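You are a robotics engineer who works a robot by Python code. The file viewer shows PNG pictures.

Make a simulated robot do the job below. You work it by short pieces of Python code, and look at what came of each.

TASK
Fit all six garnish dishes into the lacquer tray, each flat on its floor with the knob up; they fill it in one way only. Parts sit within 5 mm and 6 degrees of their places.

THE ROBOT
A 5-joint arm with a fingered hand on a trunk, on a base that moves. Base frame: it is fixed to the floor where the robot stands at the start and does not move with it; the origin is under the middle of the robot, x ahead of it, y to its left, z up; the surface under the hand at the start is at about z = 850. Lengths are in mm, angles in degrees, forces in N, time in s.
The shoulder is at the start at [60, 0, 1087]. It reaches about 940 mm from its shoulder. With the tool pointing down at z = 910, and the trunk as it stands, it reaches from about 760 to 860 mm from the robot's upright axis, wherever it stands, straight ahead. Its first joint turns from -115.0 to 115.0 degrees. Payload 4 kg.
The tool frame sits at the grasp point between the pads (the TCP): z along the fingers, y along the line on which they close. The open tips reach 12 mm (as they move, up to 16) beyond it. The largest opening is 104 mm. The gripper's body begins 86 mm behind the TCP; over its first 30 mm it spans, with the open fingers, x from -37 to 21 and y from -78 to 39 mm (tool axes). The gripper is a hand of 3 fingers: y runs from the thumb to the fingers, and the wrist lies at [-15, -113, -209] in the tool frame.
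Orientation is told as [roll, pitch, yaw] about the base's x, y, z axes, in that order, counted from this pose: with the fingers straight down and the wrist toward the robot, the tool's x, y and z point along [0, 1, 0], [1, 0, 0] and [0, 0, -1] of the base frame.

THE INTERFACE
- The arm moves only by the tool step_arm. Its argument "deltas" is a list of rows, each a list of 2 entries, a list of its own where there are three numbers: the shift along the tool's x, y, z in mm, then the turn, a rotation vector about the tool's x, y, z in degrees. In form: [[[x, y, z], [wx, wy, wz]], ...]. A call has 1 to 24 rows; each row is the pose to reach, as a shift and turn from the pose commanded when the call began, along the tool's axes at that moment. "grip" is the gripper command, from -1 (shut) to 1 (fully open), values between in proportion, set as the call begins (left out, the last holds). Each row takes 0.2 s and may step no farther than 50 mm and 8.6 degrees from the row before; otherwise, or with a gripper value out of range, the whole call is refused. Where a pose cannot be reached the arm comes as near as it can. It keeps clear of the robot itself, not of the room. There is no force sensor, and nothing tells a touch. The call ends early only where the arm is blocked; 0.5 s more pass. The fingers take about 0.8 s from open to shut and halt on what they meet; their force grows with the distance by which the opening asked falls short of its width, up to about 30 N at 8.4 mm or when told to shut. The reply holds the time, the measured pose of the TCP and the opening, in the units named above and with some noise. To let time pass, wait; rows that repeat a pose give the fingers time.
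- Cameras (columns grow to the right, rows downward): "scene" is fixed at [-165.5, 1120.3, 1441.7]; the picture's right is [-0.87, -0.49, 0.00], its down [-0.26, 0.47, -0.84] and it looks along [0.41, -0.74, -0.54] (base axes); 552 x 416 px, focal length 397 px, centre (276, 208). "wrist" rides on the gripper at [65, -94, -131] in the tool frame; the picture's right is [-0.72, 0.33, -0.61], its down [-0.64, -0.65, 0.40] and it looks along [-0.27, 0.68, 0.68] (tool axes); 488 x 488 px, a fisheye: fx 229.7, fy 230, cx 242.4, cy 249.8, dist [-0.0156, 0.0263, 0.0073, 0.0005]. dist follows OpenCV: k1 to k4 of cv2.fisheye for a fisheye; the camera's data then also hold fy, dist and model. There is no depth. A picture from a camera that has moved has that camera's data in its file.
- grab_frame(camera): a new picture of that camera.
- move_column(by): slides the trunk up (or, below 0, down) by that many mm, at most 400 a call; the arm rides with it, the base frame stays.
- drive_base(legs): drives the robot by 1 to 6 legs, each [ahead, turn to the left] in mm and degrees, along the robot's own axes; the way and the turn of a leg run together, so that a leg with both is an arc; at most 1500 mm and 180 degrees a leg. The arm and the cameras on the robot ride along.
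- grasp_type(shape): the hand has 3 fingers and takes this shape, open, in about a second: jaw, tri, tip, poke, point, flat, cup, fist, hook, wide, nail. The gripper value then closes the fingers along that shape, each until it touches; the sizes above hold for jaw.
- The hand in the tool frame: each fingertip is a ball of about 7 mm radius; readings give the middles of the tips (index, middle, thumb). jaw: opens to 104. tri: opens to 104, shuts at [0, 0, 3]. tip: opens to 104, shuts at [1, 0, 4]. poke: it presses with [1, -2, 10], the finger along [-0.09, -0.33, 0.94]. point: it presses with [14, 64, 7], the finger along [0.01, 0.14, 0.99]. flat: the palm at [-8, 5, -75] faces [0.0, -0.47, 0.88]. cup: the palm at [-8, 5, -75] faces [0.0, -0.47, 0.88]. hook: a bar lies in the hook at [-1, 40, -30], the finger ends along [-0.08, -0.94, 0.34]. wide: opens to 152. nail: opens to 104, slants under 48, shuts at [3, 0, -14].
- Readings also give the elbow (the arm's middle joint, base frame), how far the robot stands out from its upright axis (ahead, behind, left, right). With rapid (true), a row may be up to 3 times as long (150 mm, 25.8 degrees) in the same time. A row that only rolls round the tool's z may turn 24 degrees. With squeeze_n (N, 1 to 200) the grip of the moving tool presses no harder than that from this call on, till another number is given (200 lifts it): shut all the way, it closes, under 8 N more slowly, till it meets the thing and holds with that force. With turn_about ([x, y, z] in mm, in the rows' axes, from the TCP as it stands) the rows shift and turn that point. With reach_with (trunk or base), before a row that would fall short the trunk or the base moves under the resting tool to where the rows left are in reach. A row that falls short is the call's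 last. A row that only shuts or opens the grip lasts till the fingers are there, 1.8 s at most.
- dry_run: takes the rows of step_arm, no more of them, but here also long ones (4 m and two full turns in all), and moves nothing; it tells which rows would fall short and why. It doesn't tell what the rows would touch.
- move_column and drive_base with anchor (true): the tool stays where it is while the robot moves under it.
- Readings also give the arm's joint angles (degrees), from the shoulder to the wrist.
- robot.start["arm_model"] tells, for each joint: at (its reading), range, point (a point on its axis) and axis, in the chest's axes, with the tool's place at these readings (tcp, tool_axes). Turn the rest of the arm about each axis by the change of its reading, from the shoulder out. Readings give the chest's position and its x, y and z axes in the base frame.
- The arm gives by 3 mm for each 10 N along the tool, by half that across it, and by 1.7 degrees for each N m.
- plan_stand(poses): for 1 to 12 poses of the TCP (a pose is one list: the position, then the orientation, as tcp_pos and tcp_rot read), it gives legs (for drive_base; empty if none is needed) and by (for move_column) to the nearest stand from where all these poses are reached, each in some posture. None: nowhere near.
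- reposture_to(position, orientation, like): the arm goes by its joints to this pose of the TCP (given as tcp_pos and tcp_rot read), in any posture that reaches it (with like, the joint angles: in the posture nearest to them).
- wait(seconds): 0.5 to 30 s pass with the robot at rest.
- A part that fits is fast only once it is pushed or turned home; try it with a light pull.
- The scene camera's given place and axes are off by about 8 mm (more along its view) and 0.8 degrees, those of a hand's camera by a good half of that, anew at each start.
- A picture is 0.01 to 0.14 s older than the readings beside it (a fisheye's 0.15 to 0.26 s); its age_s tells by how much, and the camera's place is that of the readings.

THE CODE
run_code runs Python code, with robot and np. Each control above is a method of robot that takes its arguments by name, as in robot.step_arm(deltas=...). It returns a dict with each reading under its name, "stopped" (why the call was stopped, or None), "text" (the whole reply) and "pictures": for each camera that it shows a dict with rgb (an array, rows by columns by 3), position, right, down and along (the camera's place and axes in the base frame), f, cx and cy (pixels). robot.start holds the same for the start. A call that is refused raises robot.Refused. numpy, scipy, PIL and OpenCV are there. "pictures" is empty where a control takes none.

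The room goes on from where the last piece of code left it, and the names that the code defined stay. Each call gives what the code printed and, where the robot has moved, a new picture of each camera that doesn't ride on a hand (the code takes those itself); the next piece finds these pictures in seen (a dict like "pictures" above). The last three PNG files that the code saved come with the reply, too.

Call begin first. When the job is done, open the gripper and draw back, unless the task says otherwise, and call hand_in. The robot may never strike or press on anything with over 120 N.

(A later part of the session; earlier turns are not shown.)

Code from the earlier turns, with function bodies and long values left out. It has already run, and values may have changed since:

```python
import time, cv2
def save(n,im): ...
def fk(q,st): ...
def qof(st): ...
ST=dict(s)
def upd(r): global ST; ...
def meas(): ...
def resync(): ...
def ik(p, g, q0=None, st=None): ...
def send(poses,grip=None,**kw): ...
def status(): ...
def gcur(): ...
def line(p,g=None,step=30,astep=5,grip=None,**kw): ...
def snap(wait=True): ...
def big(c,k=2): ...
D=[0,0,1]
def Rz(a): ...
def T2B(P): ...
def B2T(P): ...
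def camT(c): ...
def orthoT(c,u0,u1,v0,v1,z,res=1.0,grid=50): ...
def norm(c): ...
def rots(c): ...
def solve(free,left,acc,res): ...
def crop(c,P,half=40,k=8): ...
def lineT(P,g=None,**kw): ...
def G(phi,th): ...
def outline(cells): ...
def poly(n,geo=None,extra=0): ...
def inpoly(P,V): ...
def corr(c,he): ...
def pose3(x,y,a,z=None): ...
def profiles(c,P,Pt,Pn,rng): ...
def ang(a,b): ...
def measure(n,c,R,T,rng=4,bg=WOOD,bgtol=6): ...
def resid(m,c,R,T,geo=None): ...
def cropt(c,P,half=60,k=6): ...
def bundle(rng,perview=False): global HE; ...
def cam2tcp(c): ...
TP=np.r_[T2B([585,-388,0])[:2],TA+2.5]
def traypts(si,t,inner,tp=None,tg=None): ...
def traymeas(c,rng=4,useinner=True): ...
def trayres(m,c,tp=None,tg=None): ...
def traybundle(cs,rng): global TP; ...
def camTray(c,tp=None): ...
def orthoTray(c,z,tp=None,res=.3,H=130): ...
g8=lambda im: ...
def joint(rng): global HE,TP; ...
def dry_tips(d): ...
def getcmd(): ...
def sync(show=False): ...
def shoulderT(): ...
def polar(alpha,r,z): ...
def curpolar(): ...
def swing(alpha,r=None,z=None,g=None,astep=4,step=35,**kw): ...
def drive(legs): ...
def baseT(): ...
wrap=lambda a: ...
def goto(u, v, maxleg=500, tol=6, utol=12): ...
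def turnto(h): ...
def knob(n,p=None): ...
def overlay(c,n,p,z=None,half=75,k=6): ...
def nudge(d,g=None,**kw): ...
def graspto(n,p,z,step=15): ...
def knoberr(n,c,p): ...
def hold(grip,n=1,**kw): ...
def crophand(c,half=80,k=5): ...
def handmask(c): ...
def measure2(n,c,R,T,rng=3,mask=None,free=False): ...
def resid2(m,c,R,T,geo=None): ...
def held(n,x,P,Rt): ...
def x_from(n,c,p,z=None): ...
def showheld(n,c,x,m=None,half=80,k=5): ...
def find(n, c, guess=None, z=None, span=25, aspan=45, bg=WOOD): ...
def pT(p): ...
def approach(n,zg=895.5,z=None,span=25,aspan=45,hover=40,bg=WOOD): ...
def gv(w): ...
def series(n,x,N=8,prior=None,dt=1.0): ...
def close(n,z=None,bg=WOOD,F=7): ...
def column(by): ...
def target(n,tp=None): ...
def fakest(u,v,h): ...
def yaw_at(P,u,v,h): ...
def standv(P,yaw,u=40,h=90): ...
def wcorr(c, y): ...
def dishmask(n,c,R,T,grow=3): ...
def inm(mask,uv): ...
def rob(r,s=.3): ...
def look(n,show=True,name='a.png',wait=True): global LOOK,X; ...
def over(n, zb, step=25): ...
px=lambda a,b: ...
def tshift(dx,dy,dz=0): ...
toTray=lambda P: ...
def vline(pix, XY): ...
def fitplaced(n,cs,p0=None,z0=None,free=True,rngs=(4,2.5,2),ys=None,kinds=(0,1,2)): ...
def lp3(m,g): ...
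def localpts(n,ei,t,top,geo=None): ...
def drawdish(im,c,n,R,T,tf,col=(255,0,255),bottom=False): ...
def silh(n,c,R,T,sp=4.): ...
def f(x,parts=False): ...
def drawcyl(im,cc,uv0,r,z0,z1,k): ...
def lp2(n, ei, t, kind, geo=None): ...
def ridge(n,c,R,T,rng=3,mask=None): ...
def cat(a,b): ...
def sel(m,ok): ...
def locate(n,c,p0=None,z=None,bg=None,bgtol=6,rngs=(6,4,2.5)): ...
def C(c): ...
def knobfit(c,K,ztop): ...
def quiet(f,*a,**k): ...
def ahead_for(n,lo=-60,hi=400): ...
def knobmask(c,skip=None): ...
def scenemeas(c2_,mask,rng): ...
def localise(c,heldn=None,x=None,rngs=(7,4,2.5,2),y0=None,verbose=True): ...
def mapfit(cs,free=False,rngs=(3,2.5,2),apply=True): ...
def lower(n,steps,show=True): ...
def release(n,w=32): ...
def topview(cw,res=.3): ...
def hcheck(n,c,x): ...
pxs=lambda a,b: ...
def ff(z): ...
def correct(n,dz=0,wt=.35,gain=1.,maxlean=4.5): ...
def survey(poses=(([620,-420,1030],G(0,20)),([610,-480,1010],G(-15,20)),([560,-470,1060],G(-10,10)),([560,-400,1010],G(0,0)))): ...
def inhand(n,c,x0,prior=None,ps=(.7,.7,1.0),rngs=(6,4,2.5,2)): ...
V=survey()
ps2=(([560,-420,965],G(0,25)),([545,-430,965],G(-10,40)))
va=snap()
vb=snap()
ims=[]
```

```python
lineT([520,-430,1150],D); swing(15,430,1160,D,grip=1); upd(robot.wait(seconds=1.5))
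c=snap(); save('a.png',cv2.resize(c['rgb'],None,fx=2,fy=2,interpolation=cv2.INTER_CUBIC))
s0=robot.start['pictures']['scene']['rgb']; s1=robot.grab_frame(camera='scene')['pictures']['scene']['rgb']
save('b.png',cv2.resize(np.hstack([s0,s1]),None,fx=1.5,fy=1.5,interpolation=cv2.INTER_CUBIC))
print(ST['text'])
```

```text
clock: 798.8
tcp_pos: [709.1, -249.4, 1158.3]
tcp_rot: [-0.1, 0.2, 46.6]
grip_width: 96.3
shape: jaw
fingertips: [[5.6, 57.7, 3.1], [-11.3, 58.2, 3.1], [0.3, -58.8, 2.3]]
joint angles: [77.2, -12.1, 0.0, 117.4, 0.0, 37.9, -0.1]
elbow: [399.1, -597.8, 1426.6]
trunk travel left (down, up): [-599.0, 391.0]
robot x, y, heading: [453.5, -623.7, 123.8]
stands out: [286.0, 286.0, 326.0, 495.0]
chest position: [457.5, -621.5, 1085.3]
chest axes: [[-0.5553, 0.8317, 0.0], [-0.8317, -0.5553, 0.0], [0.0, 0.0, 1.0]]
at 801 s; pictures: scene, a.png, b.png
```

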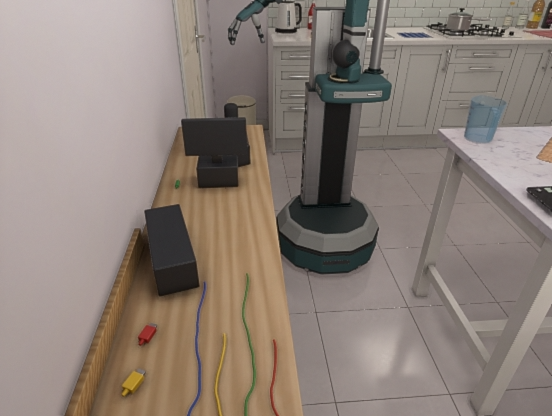

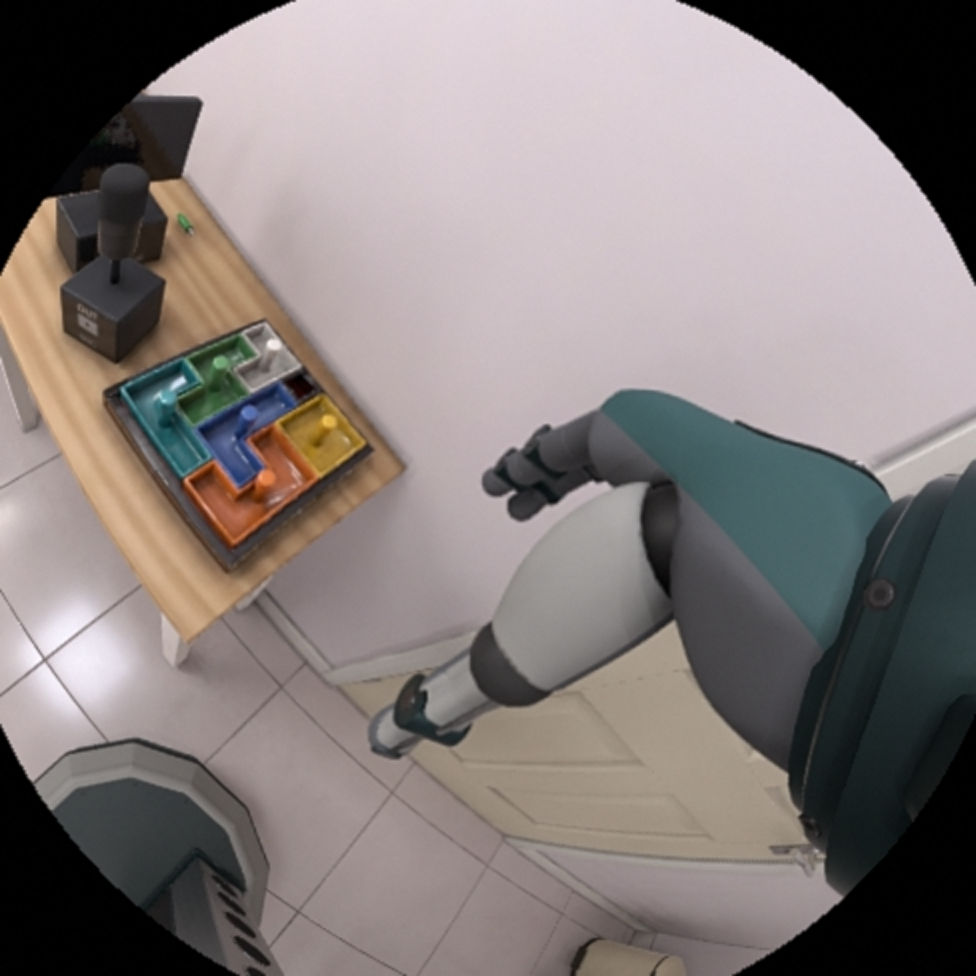

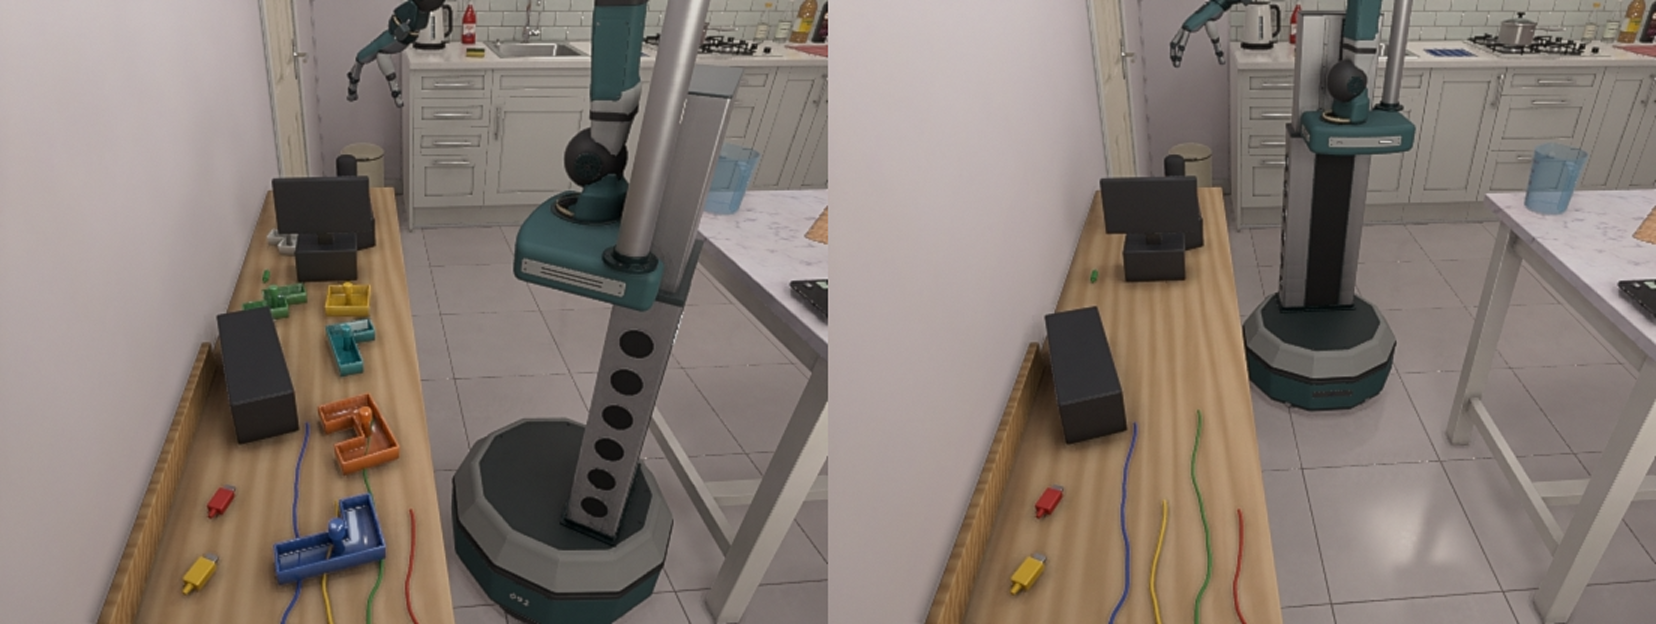

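Request:
hand_in()

```text
Handed in.
```

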